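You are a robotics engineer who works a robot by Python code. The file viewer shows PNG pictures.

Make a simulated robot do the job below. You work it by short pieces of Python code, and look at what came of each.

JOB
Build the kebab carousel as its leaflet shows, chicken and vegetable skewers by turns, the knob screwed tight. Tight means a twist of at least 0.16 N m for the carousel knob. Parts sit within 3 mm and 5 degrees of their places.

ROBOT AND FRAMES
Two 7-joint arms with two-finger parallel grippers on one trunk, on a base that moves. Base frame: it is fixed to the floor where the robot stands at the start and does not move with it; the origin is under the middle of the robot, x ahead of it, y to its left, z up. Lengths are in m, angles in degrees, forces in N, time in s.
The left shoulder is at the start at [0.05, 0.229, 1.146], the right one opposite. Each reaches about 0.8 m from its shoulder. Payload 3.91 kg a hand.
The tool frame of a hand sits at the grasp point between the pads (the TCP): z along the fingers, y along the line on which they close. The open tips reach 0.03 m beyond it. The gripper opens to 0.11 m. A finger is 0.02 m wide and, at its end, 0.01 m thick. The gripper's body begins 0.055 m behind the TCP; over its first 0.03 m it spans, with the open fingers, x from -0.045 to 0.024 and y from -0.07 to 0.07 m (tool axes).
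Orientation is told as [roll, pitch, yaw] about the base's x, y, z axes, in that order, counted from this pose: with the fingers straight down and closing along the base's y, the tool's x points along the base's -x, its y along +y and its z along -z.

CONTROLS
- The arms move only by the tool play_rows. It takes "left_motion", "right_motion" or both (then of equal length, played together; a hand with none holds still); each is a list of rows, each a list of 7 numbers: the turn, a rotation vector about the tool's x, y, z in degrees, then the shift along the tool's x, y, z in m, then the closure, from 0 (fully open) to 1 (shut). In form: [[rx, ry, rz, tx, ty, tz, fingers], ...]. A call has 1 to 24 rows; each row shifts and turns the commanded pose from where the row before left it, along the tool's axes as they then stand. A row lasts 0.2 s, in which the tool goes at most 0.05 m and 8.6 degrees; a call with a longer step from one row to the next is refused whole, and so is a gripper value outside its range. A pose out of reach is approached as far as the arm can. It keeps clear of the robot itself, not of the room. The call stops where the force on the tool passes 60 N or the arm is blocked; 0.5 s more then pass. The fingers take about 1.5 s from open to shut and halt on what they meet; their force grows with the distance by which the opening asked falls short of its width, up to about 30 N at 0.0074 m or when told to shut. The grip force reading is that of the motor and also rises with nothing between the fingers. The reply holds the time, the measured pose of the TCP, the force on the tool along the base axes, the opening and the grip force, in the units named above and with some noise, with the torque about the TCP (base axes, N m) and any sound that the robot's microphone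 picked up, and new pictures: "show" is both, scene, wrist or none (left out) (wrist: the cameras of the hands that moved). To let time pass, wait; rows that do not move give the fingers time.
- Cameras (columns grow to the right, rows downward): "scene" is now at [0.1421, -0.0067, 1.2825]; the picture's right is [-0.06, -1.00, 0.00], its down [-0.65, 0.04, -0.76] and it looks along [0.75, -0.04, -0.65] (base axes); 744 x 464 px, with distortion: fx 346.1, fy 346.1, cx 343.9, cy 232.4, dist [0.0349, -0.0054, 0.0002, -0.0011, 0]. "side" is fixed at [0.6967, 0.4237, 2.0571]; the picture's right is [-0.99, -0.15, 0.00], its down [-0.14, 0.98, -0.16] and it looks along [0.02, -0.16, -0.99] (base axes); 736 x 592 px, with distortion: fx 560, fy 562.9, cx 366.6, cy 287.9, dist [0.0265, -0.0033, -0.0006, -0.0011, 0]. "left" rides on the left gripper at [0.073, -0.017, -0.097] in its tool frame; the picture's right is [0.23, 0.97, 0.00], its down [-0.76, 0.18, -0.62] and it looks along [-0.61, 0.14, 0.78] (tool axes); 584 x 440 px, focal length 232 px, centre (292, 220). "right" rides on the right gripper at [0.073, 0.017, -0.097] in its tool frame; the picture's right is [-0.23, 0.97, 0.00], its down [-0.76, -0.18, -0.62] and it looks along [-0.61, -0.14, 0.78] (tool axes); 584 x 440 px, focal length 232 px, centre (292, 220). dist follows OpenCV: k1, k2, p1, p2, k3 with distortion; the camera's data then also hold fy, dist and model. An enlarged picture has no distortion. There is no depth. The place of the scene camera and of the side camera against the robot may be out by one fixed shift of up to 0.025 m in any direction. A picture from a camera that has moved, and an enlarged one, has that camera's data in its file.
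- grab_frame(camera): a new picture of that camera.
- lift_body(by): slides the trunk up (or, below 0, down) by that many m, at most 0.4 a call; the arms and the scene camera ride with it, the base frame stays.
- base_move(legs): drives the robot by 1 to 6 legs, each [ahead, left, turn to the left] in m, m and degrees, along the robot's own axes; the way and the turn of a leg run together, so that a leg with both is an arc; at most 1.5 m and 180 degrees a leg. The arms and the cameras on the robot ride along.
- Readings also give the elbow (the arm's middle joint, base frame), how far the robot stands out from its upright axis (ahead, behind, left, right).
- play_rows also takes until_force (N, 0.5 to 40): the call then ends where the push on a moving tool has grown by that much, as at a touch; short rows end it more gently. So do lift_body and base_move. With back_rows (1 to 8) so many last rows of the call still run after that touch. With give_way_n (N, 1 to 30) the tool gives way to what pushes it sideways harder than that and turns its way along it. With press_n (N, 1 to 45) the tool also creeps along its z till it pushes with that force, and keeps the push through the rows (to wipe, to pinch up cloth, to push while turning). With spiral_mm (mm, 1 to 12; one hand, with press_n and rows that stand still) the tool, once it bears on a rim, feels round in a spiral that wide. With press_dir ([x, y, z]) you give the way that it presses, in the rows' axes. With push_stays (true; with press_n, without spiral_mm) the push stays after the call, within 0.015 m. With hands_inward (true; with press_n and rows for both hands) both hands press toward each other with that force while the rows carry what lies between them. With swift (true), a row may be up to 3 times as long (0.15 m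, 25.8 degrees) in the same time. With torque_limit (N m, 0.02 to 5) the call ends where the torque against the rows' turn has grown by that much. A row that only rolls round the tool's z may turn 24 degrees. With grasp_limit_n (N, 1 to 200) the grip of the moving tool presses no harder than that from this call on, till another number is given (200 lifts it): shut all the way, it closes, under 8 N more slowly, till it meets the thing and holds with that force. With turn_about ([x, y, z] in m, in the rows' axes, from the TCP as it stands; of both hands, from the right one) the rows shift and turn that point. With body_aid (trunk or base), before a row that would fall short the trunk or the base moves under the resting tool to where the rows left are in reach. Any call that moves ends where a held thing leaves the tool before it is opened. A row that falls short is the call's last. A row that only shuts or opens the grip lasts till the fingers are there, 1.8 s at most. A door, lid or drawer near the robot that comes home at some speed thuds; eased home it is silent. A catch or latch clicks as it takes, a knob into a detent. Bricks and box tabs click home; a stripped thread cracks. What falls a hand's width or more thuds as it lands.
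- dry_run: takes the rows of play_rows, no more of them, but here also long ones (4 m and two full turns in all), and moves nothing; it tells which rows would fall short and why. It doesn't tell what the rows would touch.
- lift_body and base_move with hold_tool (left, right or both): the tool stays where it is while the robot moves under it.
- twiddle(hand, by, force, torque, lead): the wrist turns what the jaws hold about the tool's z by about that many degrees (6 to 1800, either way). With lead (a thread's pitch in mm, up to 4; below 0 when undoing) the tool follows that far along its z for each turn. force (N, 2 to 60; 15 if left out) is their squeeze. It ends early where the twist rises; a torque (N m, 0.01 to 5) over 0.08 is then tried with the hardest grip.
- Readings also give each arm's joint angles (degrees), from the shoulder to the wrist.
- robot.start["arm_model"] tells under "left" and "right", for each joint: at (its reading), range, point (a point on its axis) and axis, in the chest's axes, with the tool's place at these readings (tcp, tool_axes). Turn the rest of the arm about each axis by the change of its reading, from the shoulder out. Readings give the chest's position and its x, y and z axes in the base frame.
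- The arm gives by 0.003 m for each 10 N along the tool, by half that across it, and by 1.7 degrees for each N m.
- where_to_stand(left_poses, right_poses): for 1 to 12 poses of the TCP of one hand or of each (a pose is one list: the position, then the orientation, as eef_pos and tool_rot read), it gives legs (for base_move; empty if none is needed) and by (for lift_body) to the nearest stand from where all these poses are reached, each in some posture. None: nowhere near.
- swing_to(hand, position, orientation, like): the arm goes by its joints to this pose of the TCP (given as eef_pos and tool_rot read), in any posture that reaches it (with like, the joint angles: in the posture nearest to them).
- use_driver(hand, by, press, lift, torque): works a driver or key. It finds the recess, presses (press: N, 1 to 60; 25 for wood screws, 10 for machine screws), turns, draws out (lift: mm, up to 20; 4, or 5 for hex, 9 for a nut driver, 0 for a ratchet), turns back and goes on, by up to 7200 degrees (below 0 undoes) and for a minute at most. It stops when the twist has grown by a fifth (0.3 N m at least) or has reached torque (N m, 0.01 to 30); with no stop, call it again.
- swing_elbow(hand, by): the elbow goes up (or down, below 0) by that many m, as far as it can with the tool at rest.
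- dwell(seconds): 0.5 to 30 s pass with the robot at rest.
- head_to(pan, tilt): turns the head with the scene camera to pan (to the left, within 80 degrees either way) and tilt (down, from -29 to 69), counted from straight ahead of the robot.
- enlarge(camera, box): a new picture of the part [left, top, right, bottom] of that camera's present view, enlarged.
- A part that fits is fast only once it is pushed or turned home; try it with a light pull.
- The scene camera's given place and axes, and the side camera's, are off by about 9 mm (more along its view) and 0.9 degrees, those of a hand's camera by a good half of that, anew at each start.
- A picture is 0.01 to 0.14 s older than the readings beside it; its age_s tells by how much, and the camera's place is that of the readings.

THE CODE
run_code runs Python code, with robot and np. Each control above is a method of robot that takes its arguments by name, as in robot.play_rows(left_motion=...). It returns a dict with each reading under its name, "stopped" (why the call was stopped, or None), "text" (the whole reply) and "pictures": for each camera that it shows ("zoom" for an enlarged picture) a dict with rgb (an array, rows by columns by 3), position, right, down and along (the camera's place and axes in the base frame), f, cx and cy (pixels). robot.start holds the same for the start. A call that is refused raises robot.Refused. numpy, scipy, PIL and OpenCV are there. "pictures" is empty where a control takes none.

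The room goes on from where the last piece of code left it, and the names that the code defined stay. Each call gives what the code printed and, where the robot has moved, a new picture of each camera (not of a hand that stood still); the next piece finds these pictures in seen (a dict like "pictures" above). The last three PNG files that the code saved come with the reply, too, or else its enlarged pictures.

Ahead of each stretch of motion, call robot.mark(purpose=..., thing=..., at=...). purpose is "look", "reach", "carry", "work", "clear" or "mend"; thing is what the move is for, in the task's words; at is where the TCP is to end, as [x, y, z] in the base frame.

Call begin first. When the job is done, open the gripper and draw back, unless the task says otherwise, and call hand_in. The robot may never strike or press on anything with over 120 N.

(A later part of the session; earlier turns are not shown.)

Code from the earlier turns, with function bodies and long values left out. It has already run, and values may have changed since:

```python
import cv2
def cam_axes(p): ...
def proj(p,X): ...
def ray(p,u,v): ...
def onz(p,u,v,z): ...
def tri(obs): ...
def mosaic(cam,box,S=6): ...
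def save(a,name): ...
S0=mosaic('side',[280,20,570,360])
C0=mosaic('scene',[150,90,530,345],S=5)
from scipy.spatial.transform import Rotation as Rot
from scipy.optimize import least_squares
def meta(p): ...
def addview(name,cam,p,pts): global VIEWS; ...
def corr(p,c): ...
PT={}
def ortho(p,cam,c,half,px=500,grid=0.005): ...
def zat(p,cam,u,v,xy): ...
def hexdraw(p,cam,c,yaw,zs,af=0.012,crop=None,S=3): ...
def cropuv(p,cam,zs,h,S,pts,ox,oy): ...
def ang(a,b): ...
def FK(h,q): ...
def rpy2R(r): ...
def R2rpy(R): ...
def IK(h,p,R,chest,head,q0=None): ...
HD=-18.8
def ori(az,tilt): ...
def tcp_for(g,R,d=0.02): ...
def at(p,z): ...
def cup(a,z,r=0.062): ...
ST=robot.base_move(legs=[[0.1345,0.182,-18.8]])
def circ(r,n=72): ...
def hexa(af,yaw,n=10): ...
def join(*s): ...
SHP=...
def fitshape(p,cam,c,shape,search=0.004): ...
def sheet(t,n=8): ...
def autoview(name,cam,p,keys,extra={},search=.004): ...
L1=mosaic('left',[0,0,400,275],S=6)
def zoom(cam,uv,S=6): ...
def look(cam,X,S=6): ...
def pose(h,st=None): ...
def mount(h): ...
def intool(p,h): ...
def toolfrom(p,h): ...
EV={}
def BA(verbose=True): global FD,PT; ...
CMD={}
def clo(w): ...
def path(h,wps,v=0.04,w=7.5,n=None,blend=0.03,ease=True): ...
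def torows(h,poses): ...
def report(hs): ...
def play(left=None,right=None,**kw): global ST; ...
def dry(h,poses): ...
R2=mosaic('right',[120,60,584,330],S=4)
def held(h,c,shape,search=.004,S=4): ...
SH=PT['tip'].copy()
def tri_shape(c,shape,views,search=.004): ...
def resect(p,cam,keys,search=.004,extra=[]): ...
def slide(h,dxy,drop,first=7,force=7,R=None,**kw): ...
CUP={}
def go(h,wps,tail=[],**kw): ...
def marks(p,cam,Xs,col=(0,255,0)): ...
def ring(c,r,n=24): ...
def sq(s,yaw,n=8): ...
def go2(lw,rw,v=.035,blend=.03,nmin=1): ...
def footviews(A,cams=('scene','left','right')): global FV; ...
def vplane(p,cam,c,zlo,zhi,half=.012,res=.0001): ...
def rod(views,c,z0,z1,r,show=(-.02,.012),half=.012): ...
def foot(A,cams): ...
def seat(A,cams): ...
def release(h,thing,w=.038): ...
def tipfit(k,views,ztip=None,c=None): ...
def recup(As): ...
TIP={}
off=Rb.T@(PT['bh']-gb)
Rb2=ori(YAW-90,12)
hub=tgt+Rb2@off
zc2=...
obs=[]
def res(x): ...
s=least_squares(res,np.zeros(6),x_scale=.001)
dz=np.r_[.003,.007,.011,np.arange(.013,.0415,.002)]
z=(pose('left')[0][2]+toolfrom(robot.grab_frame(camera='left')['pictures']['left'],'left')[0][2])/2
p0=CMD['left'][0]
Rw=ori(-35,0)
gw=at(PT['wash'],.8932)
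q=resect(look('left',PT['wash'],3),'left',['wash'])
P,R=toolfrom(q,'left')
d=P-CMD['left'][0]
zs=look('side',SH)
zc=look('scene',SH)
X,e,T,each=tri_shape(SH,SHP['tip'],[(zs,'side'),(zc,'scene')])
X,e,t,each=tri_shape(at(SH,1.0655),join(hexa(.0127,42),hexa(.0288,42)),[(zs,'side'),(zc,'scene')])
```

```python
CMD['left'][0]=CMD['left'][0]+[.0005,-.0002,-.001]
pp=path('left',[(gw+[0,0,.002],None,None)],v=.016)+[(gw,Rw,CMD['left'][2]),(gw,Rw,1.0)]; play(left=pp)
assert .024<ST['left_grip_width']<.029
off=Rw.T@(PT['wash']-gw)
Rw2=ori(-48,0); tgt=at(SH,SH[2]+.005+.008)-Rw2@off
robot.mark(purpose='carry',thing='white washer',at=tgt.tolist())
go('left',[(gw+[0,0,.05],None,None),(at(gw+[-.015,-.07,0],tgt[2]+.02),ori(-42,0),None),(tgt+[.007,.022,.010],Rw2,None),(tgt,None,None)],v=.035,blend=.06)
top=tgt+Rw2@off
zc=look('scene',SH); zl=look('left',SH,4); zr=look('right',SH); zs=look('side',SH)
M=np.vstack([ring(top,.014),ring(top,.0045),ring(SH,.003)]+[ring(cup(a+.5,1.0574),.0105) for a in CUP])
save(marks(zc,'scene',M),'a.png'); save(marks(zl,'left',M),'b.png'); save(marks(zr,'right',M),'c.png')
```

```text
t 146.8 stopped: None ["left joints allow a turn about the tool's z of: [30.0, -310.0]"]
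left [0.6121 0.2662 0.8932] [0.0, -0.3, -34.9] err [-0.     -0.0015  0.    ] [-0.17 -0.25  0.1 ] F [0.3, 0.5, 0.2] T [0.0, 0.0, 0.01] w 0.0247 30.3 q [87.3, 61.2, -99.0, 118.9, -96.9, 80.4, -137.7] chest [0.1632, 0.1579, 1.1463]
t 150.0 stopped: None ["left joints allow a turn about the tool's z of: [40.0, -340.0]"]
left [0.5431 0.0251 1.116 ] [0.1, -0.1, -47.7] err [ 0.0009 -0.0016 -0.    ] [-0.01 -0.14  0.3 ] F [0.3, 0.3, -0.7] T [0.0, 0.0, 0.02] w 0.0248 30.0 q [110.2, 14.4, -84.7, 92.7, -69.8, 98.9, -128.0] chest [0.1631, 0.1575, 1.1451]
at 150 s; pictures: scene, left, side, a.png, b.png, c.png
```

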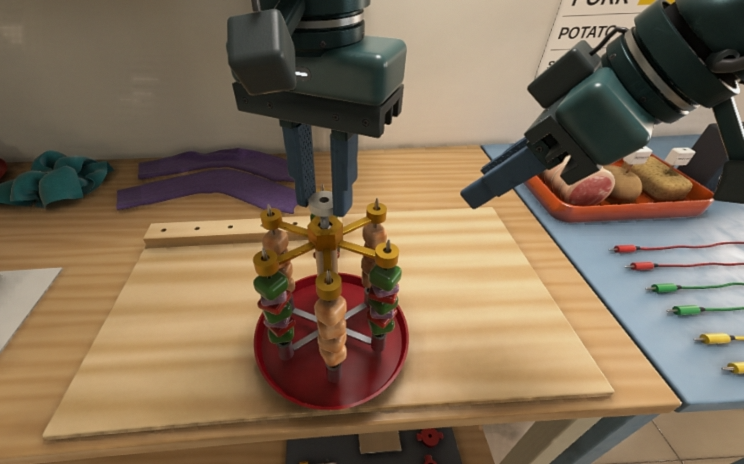

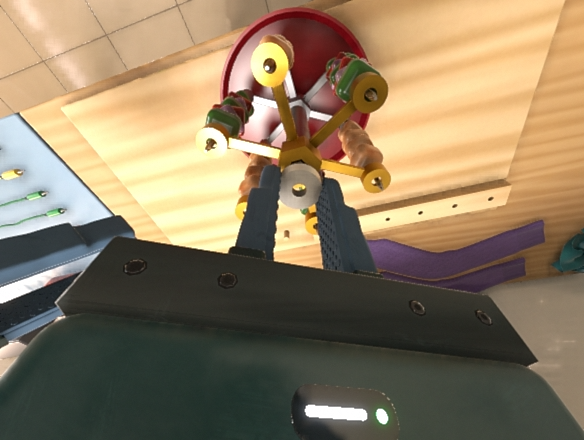

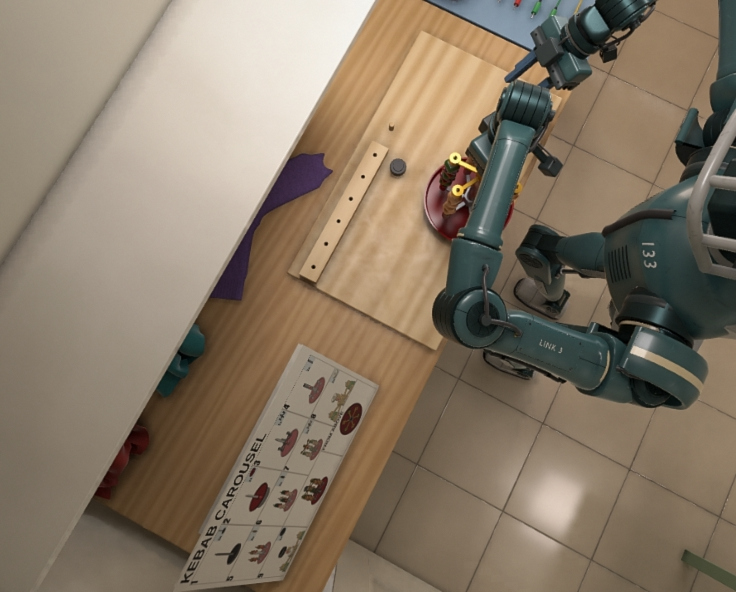

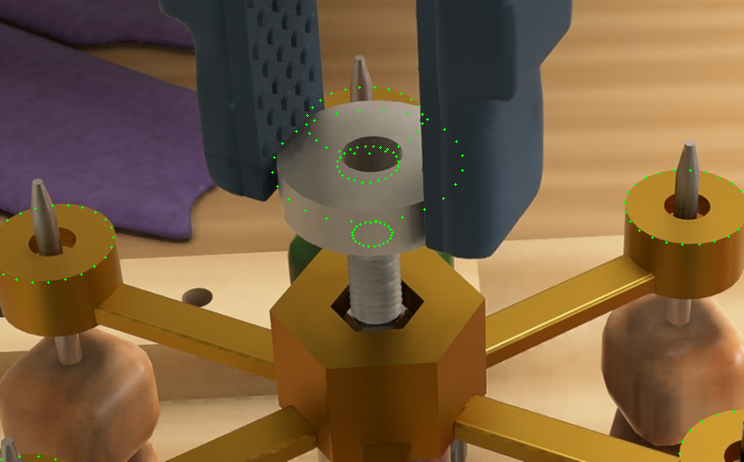

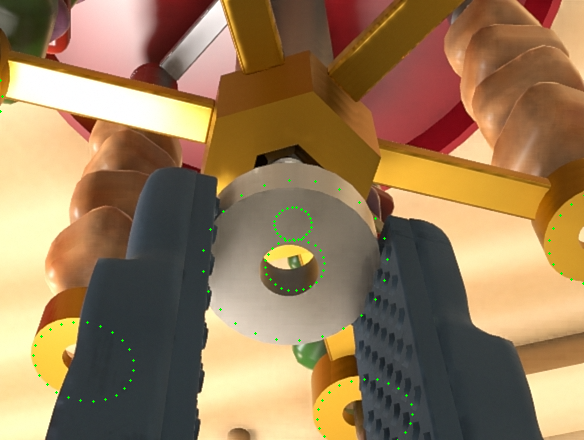

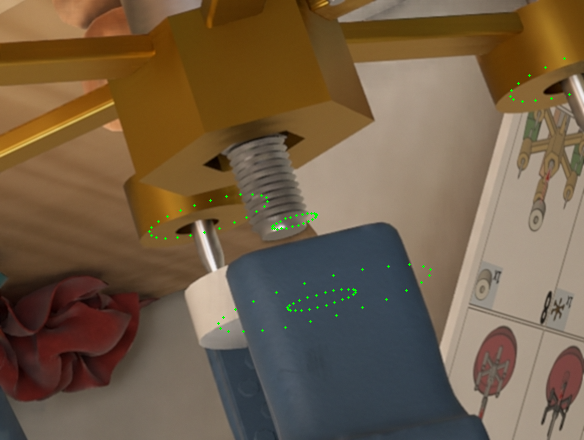

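```python
zs0=FV and None
zc=mosaic('scene',[230,160,430,330],S=6); zl=mosaic('left',[170,30,420,250],S=4)
BH=np.array([.5424,.0264,1.0654]); PT['BH']=BH; SHP['BH']=hexa(.0288,42)
for a in (41.5,341.5): print(a,fitshape(zs,'side',cup(a+.5,1.0574),SHP['b1'])[0]-cup(a+.5,1.0574))
r1,r2=[fitshape(zs,'side',cup(a+.5,1.0574),SHP['b1'])[0]-BH for a in (41.5,341.5)]
BY=(np.degrees(np.arctan2(r1[1],r1[0]))+np.degrees(np.arctan2(r2[1],r2[0]))+60)/2; print(BY)
for i in range(6):
    a=np.radians(BY+60*i); PT['r%d'%i]=BH+[.062*np.cos(a),.062*np.sin(a),-.008]; SHP['r%d'%i]=SHP['b1']
zc=resect(zc,'scene',['r0','r1','r2','r3','r4','BH']); zl=resect(zl,'left',['r0','r1','r2','r3'])
X,e,T,each=tri_shape(top,SHP['wash'],[(zc,'scene'),(zl,'left')]); print('washer',X-top,e,np.array(each)-top); dW=X-top
print(toolfrom(zl,'left')[0]-CMD['left'][0])
save(sheet(T),'o.png')
```

```text
41.5 [ 0.0003 -0.0005  0.    ]
341.5 [ 0.0002 -0.0004  0.    ]
41.831345873079385
 resect scene [-0.0003  0.0001 -0.0003  0.0003  0.0008  0.0011] rms 0.15
 resect left [ 0.0006  0.0009 -0.0008 -0.0002 -0.      0.0004] rms 0.07
washer [ 0.0011 -0.0011  0.0007] [0.0, 0.0] [[ 0.002  -0.0014  0.    ]
 [ 0.0015 -0.0013  0.    ]]
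[ 0.0008 -0.0008  0.0015]
at 150 s; pictures: o.png
```

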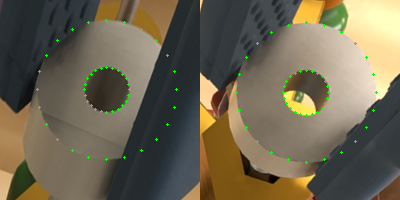

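```python
p0=CMD['left'][0]-[dW[0],dW[1],0]
robot.mark(purpose='carry',thing='white washer',at=(p0-[0,0,.02]).tolist())
dz=np.r_[.001,np.arange(.003,.0215,.002),.022]
play(left=[(p0-[0,0,z],Rw2,1.0) for z in dz],until_force=5)
z=(pose('left')[0][2]+toolfrom(robot.grab_frame(camera='left')['pictures']['left'],'left')[0][2])/2
if ST['stopped']: CMD['left']=[at(p0,z),Rw2,1.0]
print('bottom z',(at(p0,z)+Rw2@off)[2]-.008)
save(look('scene',SH),'a.png')
# room for the right forearm when it fetches the knob
ch=np.array(ST['chest position'])
OB=[cup(a,1.07) for a in CUP]+[SH]
def segd(a,b,p): t=np.clip((p-a)@(b-a)/((b-a)@(b-a)),0,1); return np.linalg.norm(a+t*(b-a)-p)
def swivel(W,ch,head=HD):
    S=ch+Rot.from_euler('z',head,degrees=True).apply([.05,-.229,0]); D=np.linalg.norm(W-S); u=(W-S)/D
    a=(.3106**2-.3007**2+D*D)/(2*D); r=np.sqrt(.3106**2-a*a); o=np.cross(u,[0,0,1]); o/=np.linalg.norm(o); up=np.cross(o,u)
    return round(D,3),[(s,round(min(segd(S+a*u+r*(np.cos(np.radians(s))*o+np.sin(np.radians(s))*up),W,p) for p in OB),3)) for s in (-30,-15,0,15,30,45)]
for lift in (0,.06,.12): print(lift,swivel(at(PT['knob'],.897+.19),ch+[0,0,lift]))
print(ST['right_elbow'])
zk=look('right',PT['knob']); save(np.hstack([vplane(p,c,PT['knob'],.85,.9,.025)[0] for p,c in [(corr(R2,EV['R2']),'right'),(C0,'scene0'),(zk,'right')]]),'b.png')
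```

```text
t 152.5 stopped: None ["left joints allow a turn about the tool's z of: [40.0, -340.0]"]
left [0.5414 0.0284 1.0976] [-0.1, -0.4, -47.7] err [0.0003 0.0007 0.0036] [-0.36 -0.19  0.3 ] F [0.1, 0.6, 5.1] T [-0.03, -0.06, -0.03] w 0.0248 30.3 q [108.3, 15.3, -85.7, 95.3, -71.7, 96.9, -127.1] chest [0.1629, 0.1577, 1.1452]
bottom z 1.0654570695965622
0 (np.float64(0.571), [(-30, np.float64(0.055)), (-15, np.float64(0.062)), (0, np.float64(0.069)), (15, np.float64(0.074)), (30, np.float64(0.078)), (45, np.float64(0.081))])
0.06 (np.float64(0.58), [(-30, np.float64(0.054)), (-15, np.float64(0.063)), (0, np.float64(0.071)), (15, np.float64(0.078)), (30, np.float64(0.083)), (45, np.float64(0.085))])
0.12 (np.float64(0.595), [(-30, np.float64(0.057)), (-15, np.float64(0.065)), (0, np.float64(0.072)), (15, np.float64(0.078)), (30, np.float64(0.083)), (45, np.float64(0.083))])
[0.1845, -0.3782, 1.1932]
at 153 s; pictures: scene, left, side, a.png, b.png
```

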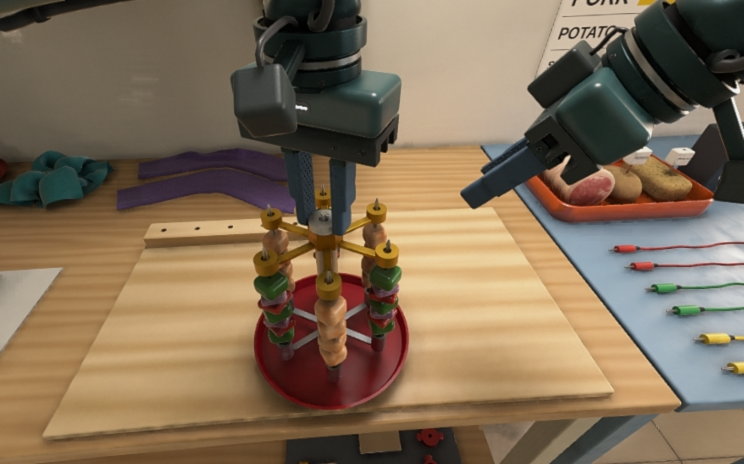

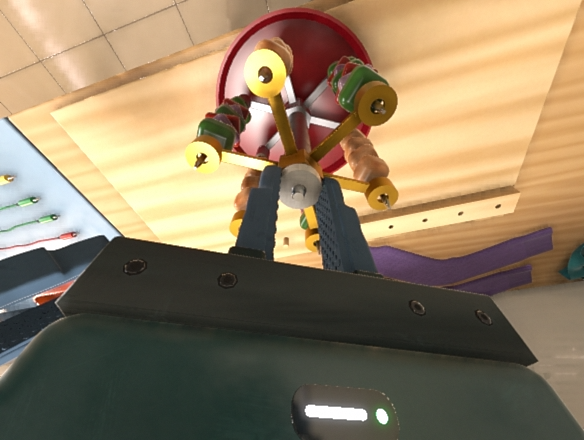

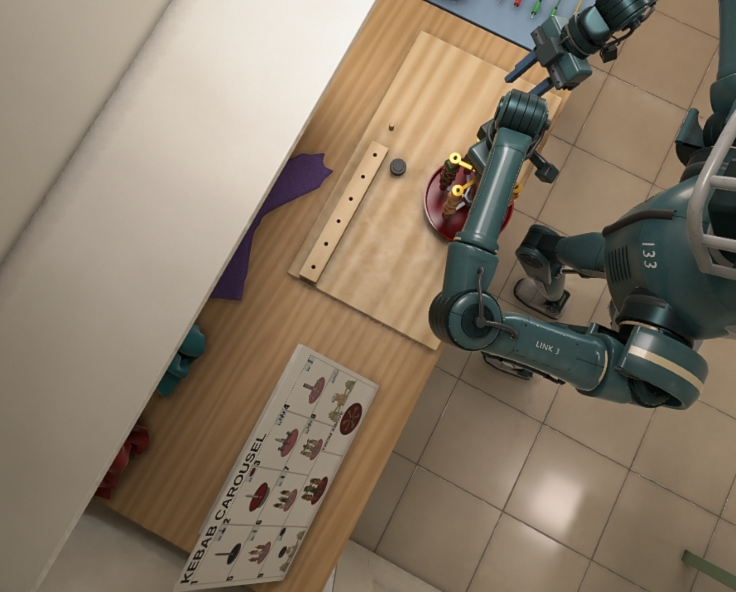

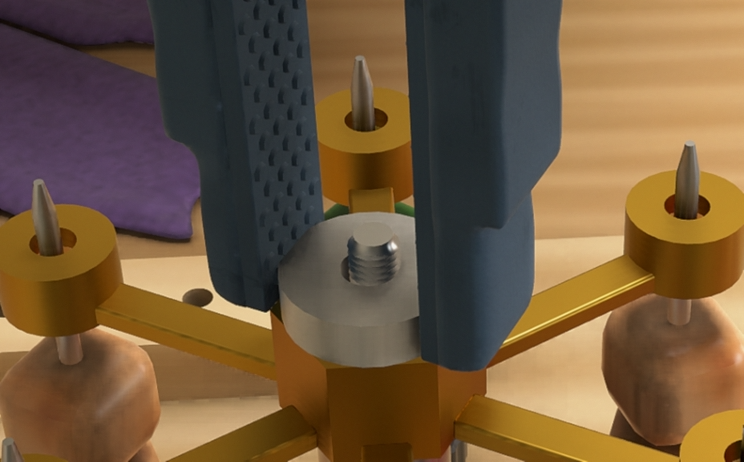

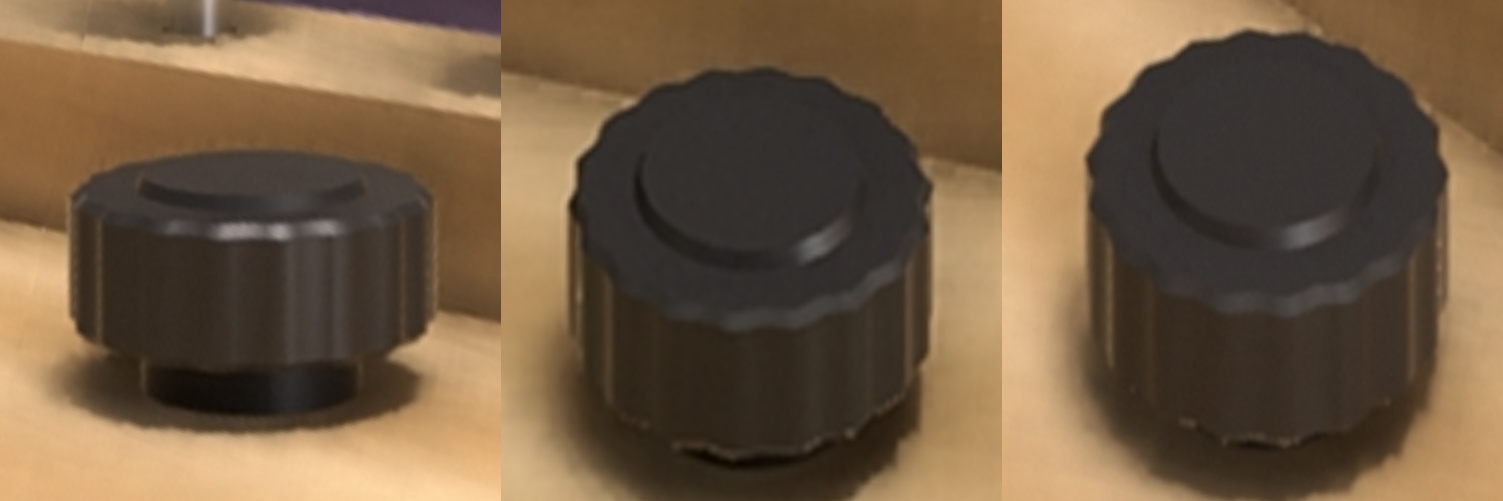

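```python
p0=CMD['left'][0]+[0,0,.002]
robot.mark(purpose='clear',thing='white washer',at=[.55,.22,1.11])
play(left=[(p0,Rw2,clo(.044))]*2); assert ST['left_grip_width']>.038
Rk=ori(-60,0); gk=at(PT['knob'],.8955)
robot.mark(purpose='reach',thing='carousel knob',at=gk.tolist())
go2([(p0+[0,0,.04],None,None),([.55,.22,1.11],ori(-58,35),None)],[([.70,-.06,1.08],Rk,clo(.048)),(gk+[0,0,.11],None,None),(gk+[0,0,.05],None,None)],blend=.025)
W=gk+[0,0,.24]; E=np.array(ST['right_elbow']); print('elbow',E,min(segd(E,W,p) for p in OB),min(segd(E-[0,0,.03],W-[0,0,.05],p) for p in OB))
zr=look('right',PT['knob'],3); a=fitshape(zr,'right',PT['knob'],SHP['knob']); print(a[0]-PT['knob'],toolfrom(zr,'right')[0]-CMD['right'][0]); save(a[2],'o.png')
```

```text
t 153.1 stopped: None ["left joints allow a turn about the tool's z of: [40.0, -340.0]"]
left [0.5421 0.0273 1.0962] [0.4, -0.2, -47.7] err [ 0.001  -0.0004  0.0002] [ 0.12 -0.43  0.3 ] F [1.0, -1.1, 0.7] T [0.01, -0.04, 0.02] w 0.044 0.0 q [108.4, 14.9, -85.9, 95.2, -71.8, 97.1, -126.9] chest [0.1632, 0.1577, 1.145]
t 157.3 stopped: None ["left joints allow a turn about the tool's z of: [20.0, -320.0]", "right joints allow a turn about the tool's z of: [260.0, -80.0]"]
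left [0.55   0.2198 1.1107] [0.2, -35.3, -57.9] err [ 0.     -0.0002  0.0007] [-0.17 -0.3   0.22] F [0.3, -0.3, 0.2] T [-0.01, -0.01, 0.01] w 0.044 0.1 q [103.8, 73.1, -72.7, 140.6, -82.1, 75.7, -147.4] chest [0.1631, 0.1564, 1.145]
right [ 0.7046 -0.0306  0.9443] [0.0, -0.1, -60.0] err [ 0.0023  0.0003 -0.0012] [-0.09 -0.05 -0.  ] F [-0.1, -0.3, 0.7] T [0.0, -0.02, -0.01] w 0.0461 0.1 q [93.5, 1.3, -100.2, 50.8, -81.0, 84.5, -90.2] chest [0.1631, 0.1564, 1.145]
elbow [ 0.4365 -0.1647  1.161 ] 0.09958697138065696 0.07281167665205303
[ 0.0015 -0.0014  0.    ] [ 0.0018 -0.0006 -0.0004]
at 157 s; pictures: scene, right, left, side, o.png
```

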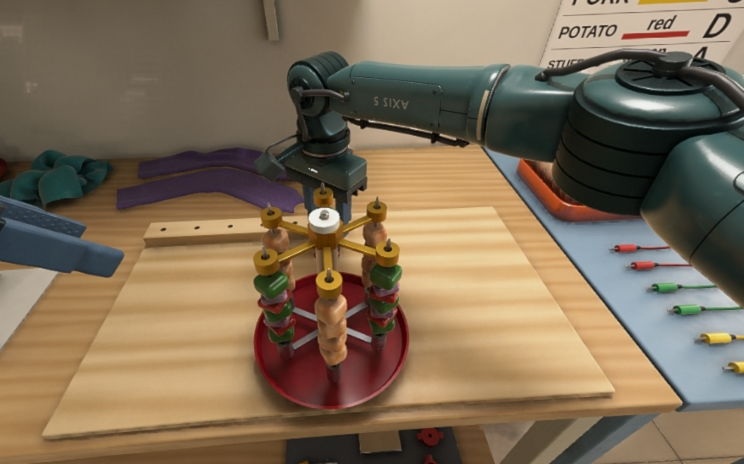

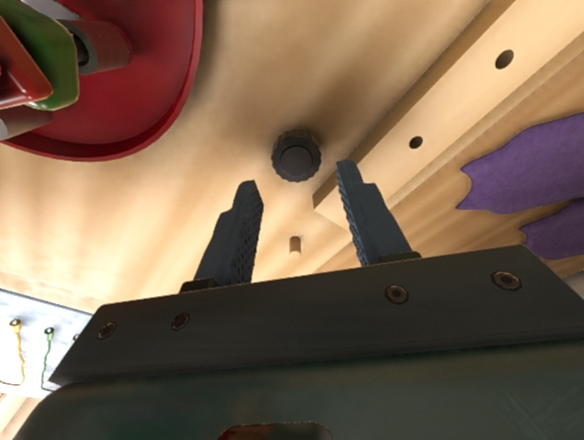

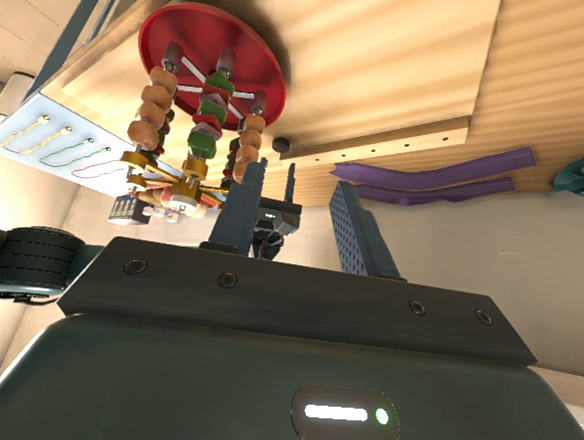

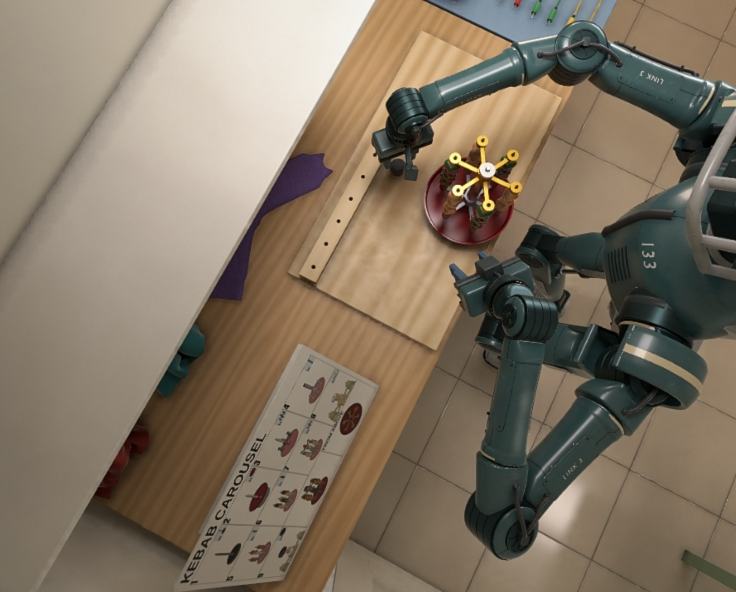

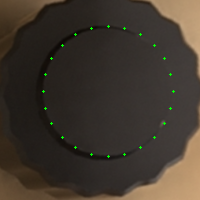

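```python
KS=join(circ(.0170),circ(.0178))
T=[]
for p,c in [(zr,'right'),(S0,'side'),(corr(L1,EV['L1']),'left'),(look('left',PT['knob']),'left')]:
    a=fitshape(p,c,at(PT['knob'],.8808),KS); print(c,a[0]-PT['knob']); T.append((255*(ortho(p,c,at(PT['knob'],.8812),.025,450)/255.)**.6).astype(np.uint8))
save(sheet(T),'o.png'); save(marks(zr,'right',[PT['rk1'],at(PT['rk1'],.8614)]),'a.png'); print(proj(corr(zr,'right'),PT['rk1']))
```

```text
right [ 0.0013 -0.0008 -0.0013]
side [ 0.0002 -0.0001 -0.0013]
left [ 0.0004 -0.0002 -0.0013]
left [-0.0019  0.002  -0.0013]
[[349.397  369.0089]]
at 157 s; pictures: o.png, a.png
```

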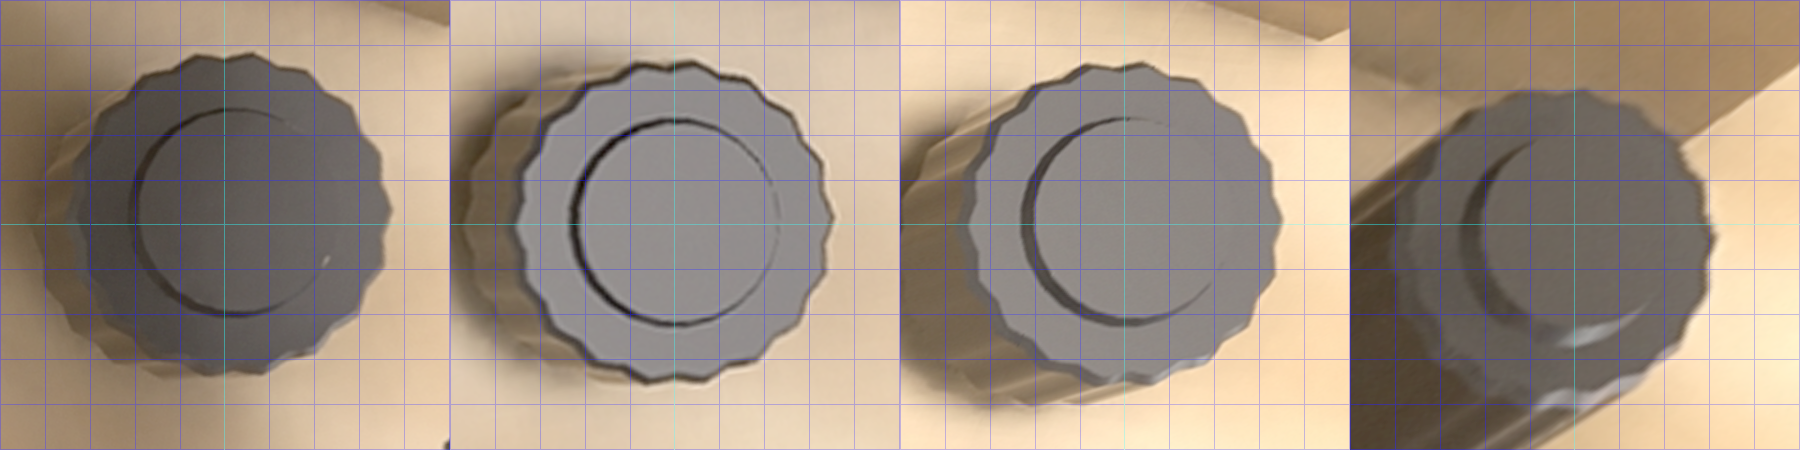

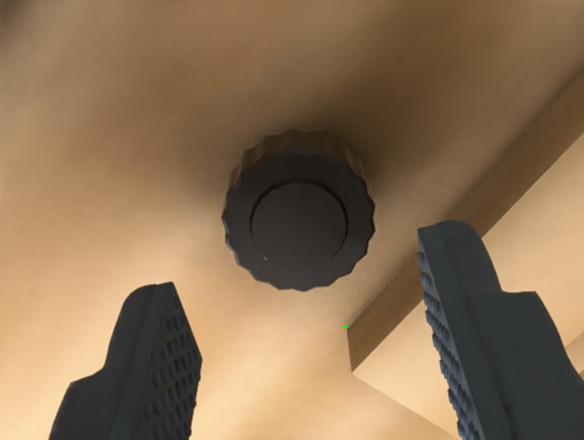

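```python
CMD['right'][0]=CMD['right'][0]+[.0008,.0001,-.0006]
Rk=ori(-67.5,0); gk=at(PT['knob']+[.0002,-.0001,0],.8955)
pp=path('right',[(gk+[0,0,.02],Rk,None),(gk,None,None)],v=.016)+[(gk,Rk,1.0)]; dry('right',pp); play(right=pp,grasp_limit_n=200)
assert .032<ST['right_grip_width']<.038
Rk2=ori(35,0); tgt=at(SH,SH[2]+.005+(.8955-.8614))
robot.mark(purpose='carry',thing='carousel knob',at=tgt.tolist())
go('right',[(at(gk,1.04),None,None),(at(gk+[-.02,.005,0],tgt[2]+.025),ori(-45,0),None),(tgt+[.02,-.007,.012],Rk2,None),(tgt,None,None)],v=.035,blend=.04)
top=at(SH,tgt[2]-(.8955-.8808))
zc=mosaic('scene',[230,140,430,330],S=6); zr=mosaic('right',[170,20,420,250],S=4); zl=look('left',SH)
zc=resect(zc,'scene',['r0','r1','r2','r3','r4']); zr=resect(zr,'right',['r1','r2','r3','r4'])
X,e,T,each=tri_shape(top,KS,[(zc,'scene'),(zr,'right')]); print('knob',X-top,e,np.array(each)-top); dK=X-top
P,R=toolfrom(zr,'right'); print(P-CMD['right'][0],R2rpy(R))
save(sheet(T),'o.png'); save(marks(zc,'scene',ring(top,.0175))[:800],'a.png'); save(zl,'b.png')
```

```text
6 every row is in reach
t 159.3 stopped: None ["right joints allow a turn about the tool's z of: [260.0, -90.0]"]
right [ 0.7016 -0.0316  0.8962] [-0.1, 0.1, -67.8] err [-0.0009 -0.0006  0.0007] [ 0.05  0.13 -0.3 ] F [0.4, 0.0, 0.1] T [-0.01, 0.01, 0.04] w 0.0336 30.3 q [88.9, 0.4, -102.1, 49.2, -82.8, 80.2, -82.8] chest [0.1632, 0.1562, 1.145]
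t 163.8 stopped: None ["right joints allow a turn about the tool's z of: [360.0, -20.0]"]
right [0.5401 0.0256 1.1185] [0.1, 0.0, 35.0] err [-0.0021 -0.0011 -0.    ] [0.08 0.06 0.  ] F [-0.2, 0.3, 0.2] T [-0.02, -0.01, -0.01] w 0.0336 30.1 q [108.5, 14.9, -82.1, 93.3, -71.1, 101.1, -152.1] chest [0.1632, 0.1562, 1.1452]
 resect scene [-0.0008  0.0002 -0.0003  0.0003  0.0024  0.0036] rms 0.34
 resect right [ 0.0013 -0.0011 -0.0007  0.0002 -0.0012  0.0039] rms 0.3
knob [-0.0013 -0.0007  0.0011] [0.0001, 0.0001] [[ 0.     -0.0012  0.    ]
 [-0.0005 -0.0003  0.    ]]
[-0.0011 -0.0006  0.0007] [ 0.1452 -0.079  34.6646]
at 164 s; pictures: scene, right, side, o.png, a.png, b.png
```

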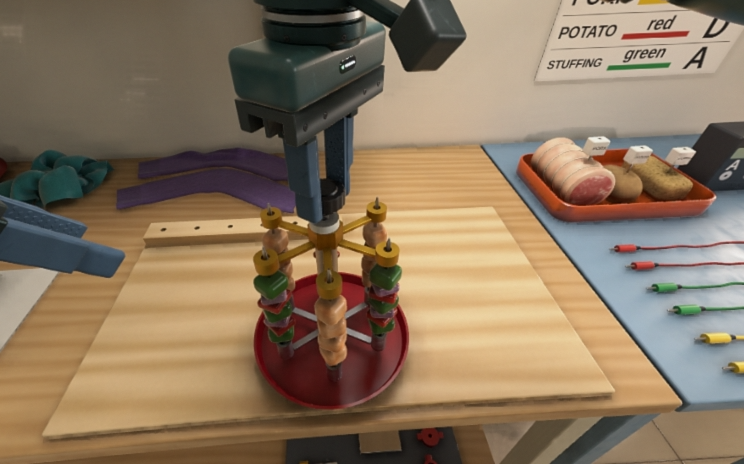

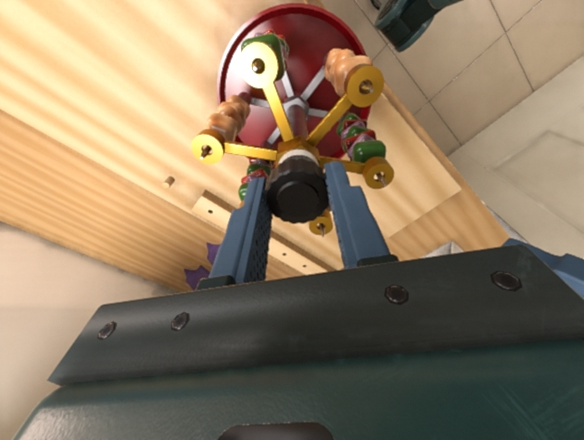

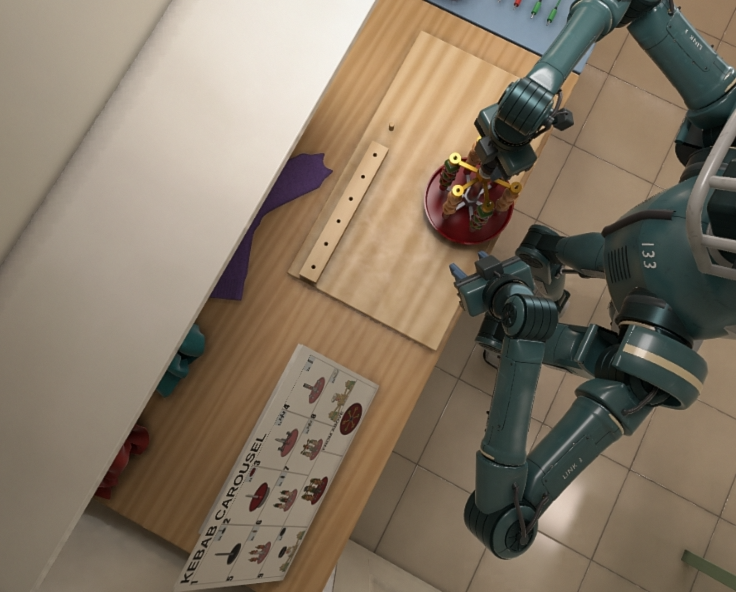

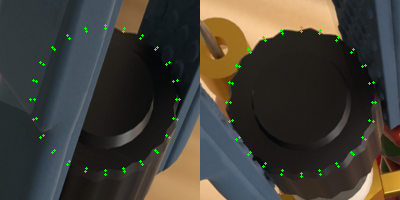

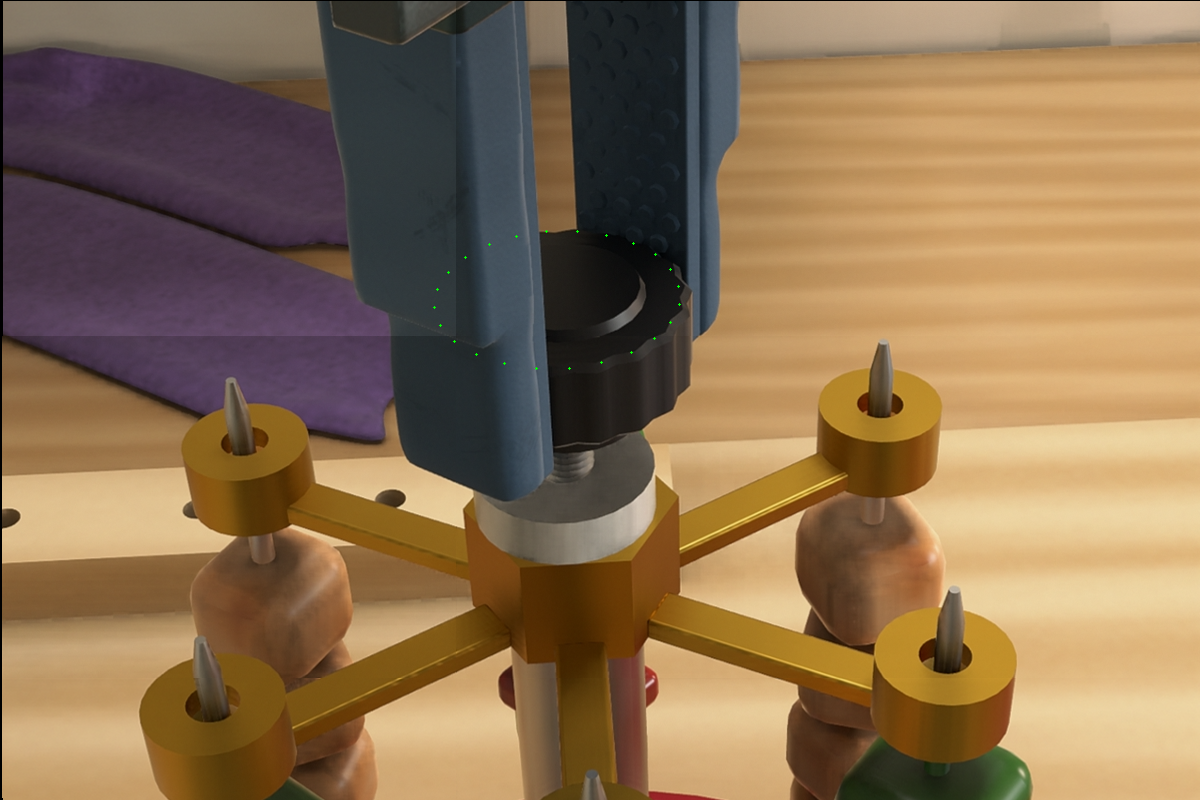

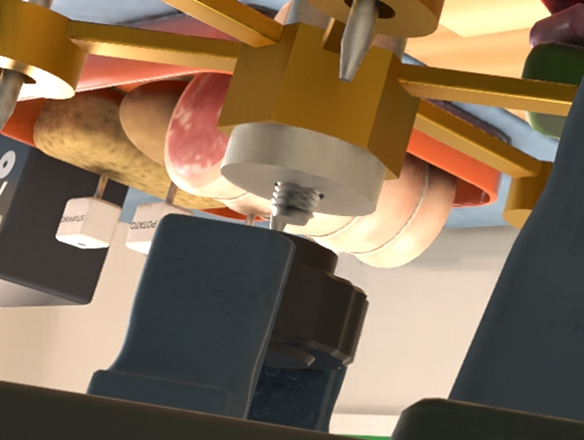

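```python
def rings(idx=(0,2,5),search=.004,verbose=True):
    zs=look('side',SH); Q=np.array([fitshape(zs,'side',PT['r%d'%i],SHP['b1'],search)[0][:2] for i in idx])
    f=lambda x:(x[:2]+.062*np.c_[np.cos(np.radians(x[2]+60*np.array(idx))),np.sin(np.radians(x[2]+60*np.array(idx)))]-Q).ravel()*1000
    s=least_squares(f,[*SH[:2],BY]); print(' brass centre',s.x[:2]-SH[:2],'yaw',round(s.x[2],2),'res',np.round(abs(s.fun).max(),2))
    if abs(s.fun).max()<.4:
        for i in range(6):
            a=np.radians(s.x[2]+60*i); PT['r%d'%i]=np.array([s.x[0]+.062*np.cos(a),s.x[1]+.062*np.sin(a),1.0574])
    return s.x
rings()
zc=resect(mosaic('scene',[230,140,430,330],S=6),'scene',['r0','r1','r2','r3','r4']); zr=resect(mosaic('right',[170,20,420,250],S=4),'right',['r1','r2','r3','r4'])
X,e,T,each=tri_shape(top,KS,[(zc,'scene'),(zr,'right')]); print('knob',X-top,e); dK=X-top
P,R=toolfrom(zr,'right'); dT=P-CMD['right'][0]; print(dT,R2rpy(R))
d=(dK+dT)/2; assert np.linalg.norm(d)<.003
CMD['right'][0]=CMD['right'][0]+d
p0=at(SH,CMD['right'][0][2]); KB=.8955-.8614
robot.mark(purpose='carry',thing='carousel knob',at=at(SH,SH[2]+KB-.001).tolist())
play(right=[(p0-[0,0,z],Rk2,1.0) for z in np.r_[.001,.003,np.arange(.004,.0125,.001)]],until_force=4)
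def toolnow():
    zr=resect(mosaic('right',[170,20,420,250],S=4),'right',sorted(['r%d'%i for i in range(6)],key=lambda k:-(PT[k]-SH)@pose('right')[1][:,0])[:3])
    P,R=toolfrom(zr,'right'); print(' tool off axis',P[:2]-SH[:2],'knob bottom over washer',round(P[2]-KB-1.0734,4),R2rpy(R)); return P,R
P,R=toolnow()
if ST['stopped']: CMD['right']=[at(SH,P[2]),Rk2,1.0]
save(look('left',SH),'a.png')
```

```text
brass centre [ 0.0002 -0.0003] yaw 42.15 res 0.05
 resect scene [-0.      0.0001 -0.0002  0.0004  0.0002  0.0001] rms 0.1
 resect right [ 0.0011 -0.0011 -0.0007  0.0002  0.0005 -0.    ] rms 0.16
knob [-0.0027 -0.0016  0.0021] [0.001, 0.001]
[-0.0011 -0.0006  0.0007] [ 0.0803 -0.0618 34.9004]
t 165.6 stopped: stopped in row 7 (right hand): the force on the tool changed by as much as was asked; the commanded pose now lies on the row's line, as far along as the tool got ["right joints allow a turn about the tool's z of: [360.0, -20.0]", "stopped in row 7 (right hand): the force on the tool changed by as much as was asked; the commanded pose now lies on the row's line, as far along as the tool got"]
right [0.5454 0.0279 1.1118] [0.1, 0.1, 34.8] err [0.0032 0.0012 0.0039] [ 0.02  0.14 -0.2 ] F [-0.7, 1.9, -0.3] T [-0.02, 0.05, 0.01] w 0.0325 29.7 q [107.9, 14.5, -82.5, 93.1, -71.7, 100.6, -152.2] chest [0.1632, 0.1564, 1.1452]
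 resect right [ 0.0004 -0.0002 -0.0002  0.      0.0001 -0.    ] rms 0.09
 tool off axis [0.0013 0.001 ] knob bottom over washer 0.0057 [ 0.0932  0.0479 34.8756]
at 166 s; pictures: scene, right, side, a.png
```

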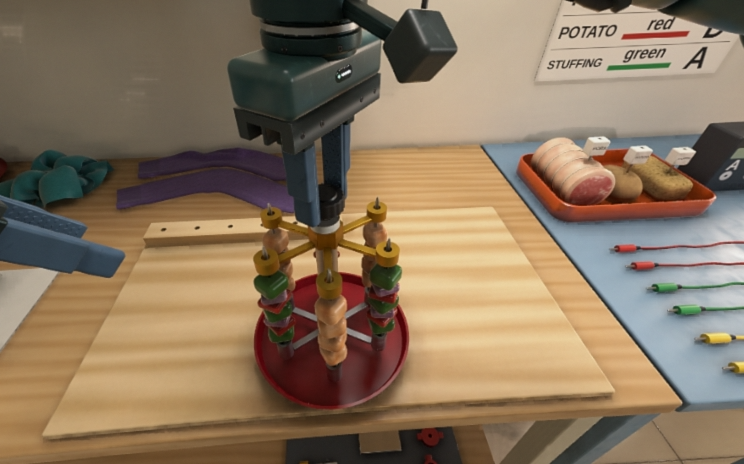

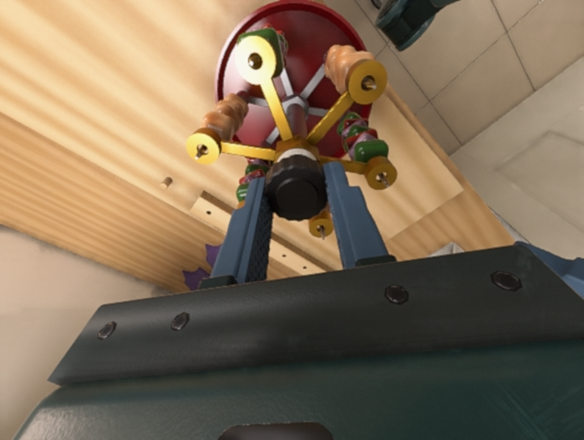

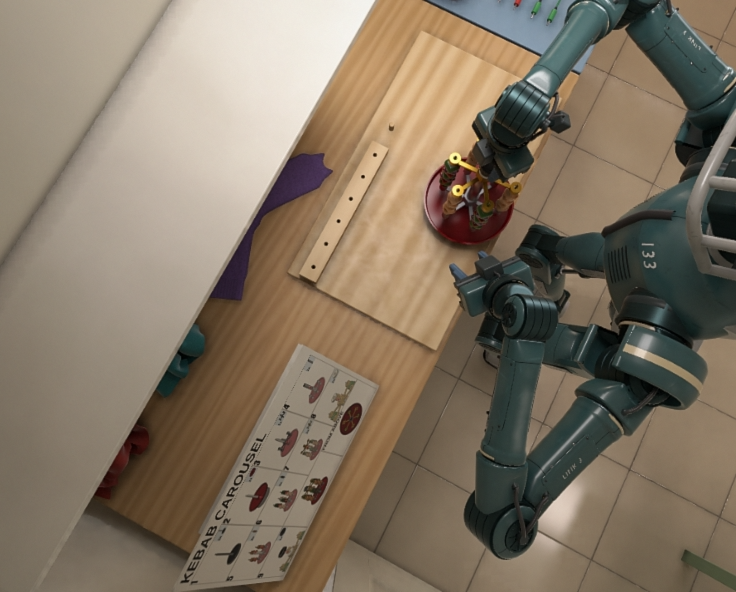

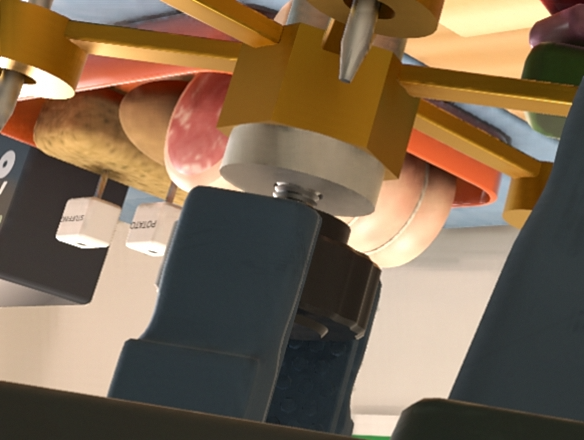

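```python
zr2=mosaic('right',[170,20,420,250],S=4)
g=lambda im:(255*(im/255.)**.5).astype(np.uint8)
a,b=[cv2.resize(g(p['rgb'][500:850,330:680]),None,fx=2,fy=2,interpolation=cv2.INTER_CUBIC) for p in (zr,zr2)]
save(np.hstack([a,b]),'a.png')
zc2=mosaic('scene',[230,140,430,330],S=6)
a,b=[cv2.resize(g(p['rgb'][200:600,370:770]),None,fx=2,fy=2,interpolation=cv2.INTER_CUBIC) for p in (zc,zc2)]
save(np.hstack([a,b]),'b.png'); rings()
```

```text
brass centre [ 0.0003 -0.0003] yaw 42.12 res 0.05
at 166 s; pictures: a.png, b.png
```

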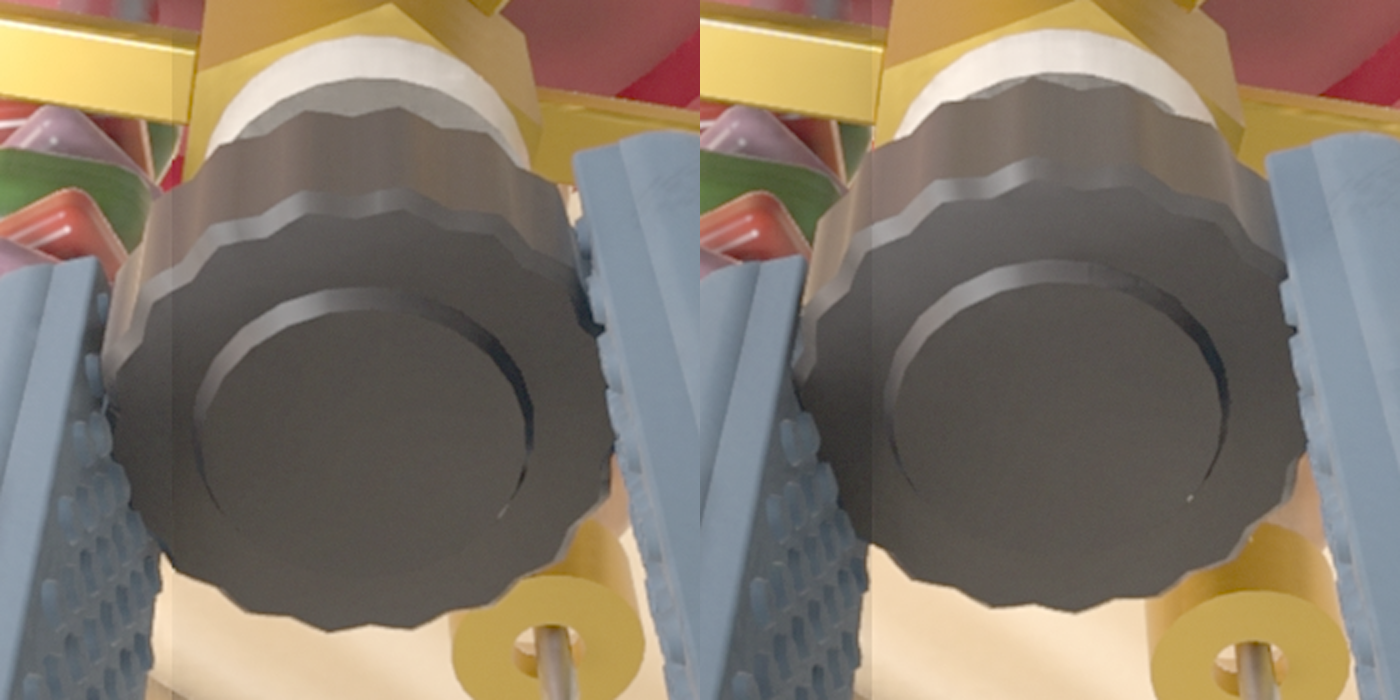

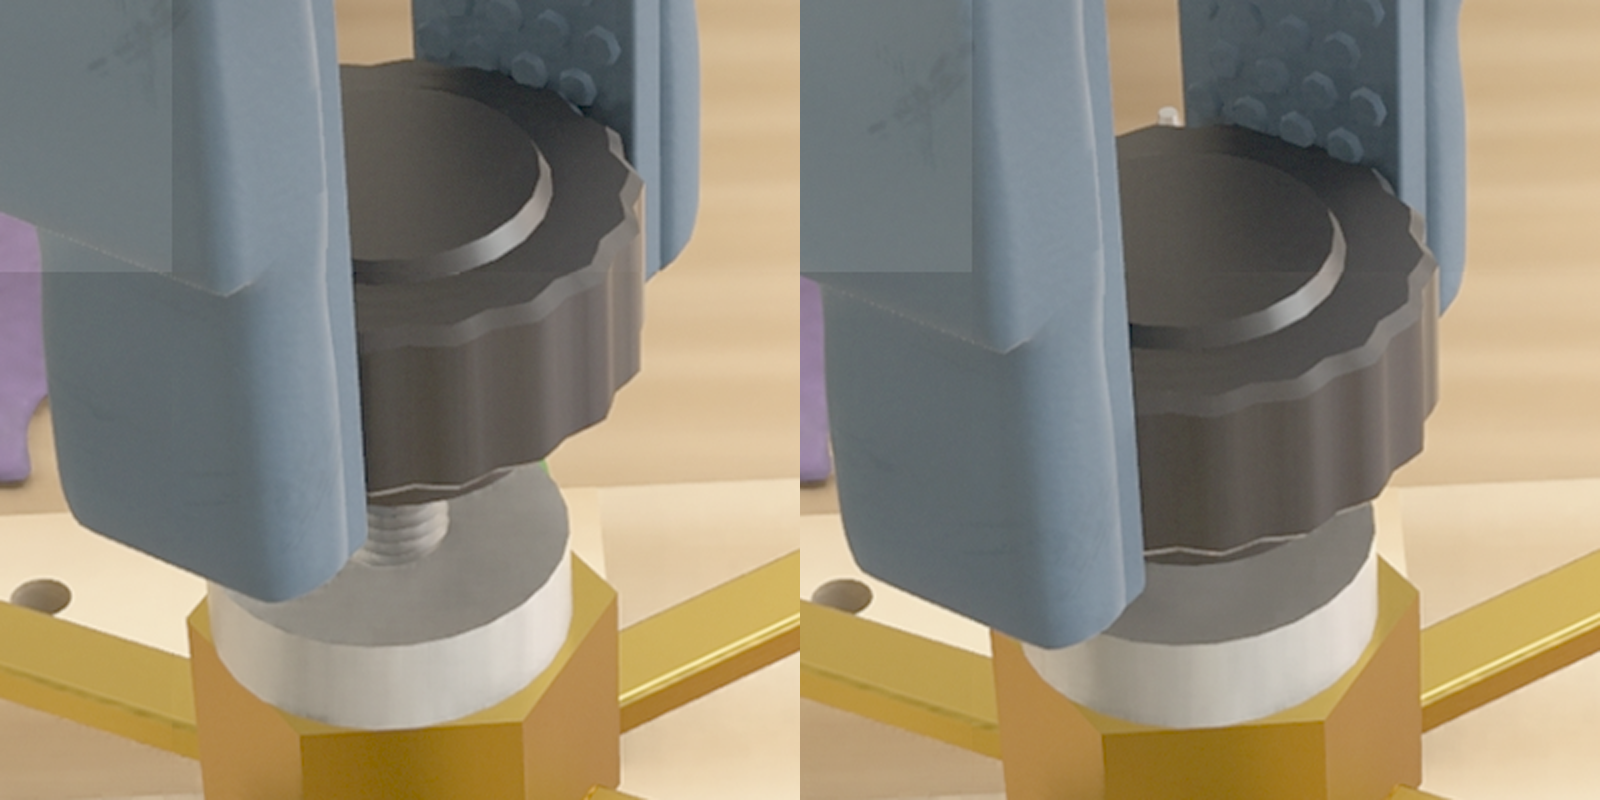

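```python
CMD['right'][0]=P.copy()
robot.mark(purpose='work',thing='carousel knob',at=at(SH,P[2]-.001).tolist())
pp=[(P+(at(SH,P[2])-P)*k/3,ori(35-a,0),1.0) for k,a in [(1,4),(2,12),(3,20)]]
pp+=[(at(SH,P[2]),ori(35-a,0),1.0) for a in list(np.arange(36,325,18))+[335,340]]
dry('right',pp)
play(right=pp,press_n=3,torque_limit=.15)
rings(search=.006); P,R=toolnow()
save(look('left',SH),'a.png'); save(look('scene',SH),'b.png')
```

```text
22 every row is in reach
t 170.3 stopped: None ["right joints allow a turn about the tool's z of: [30.0, -360.0]"]
right [0.5432 0.028  1.1105] [0.3, -0.2, 54.5] err [ 0.001   0.0013 -0.0027] [ 0.34  0.13 -0.5 ] F [3.4, 3.5, 1.5] T [-0.03, 0.04, 0.02] w 0.0325 30.1 q [141.5, 6.8, -123.8, 93.4, -36.4, 71.5, 167.7] chest [0.1634, 0.1568, 1.1452]
 brass centre [ 0.0003 -0.0004] yaw 42.13 res 0.05
 resect right [ 0.      0.      0.0005 -0.0001  0.0012 -0.0024] rms 0.24
 tool off axis [0.001  0.0012] knob bottom over washer 0.0046 [ 0.3385 -0.2221 54.639 ]
at 170 s; pictures: scene, right, side, a.png, b.png
```

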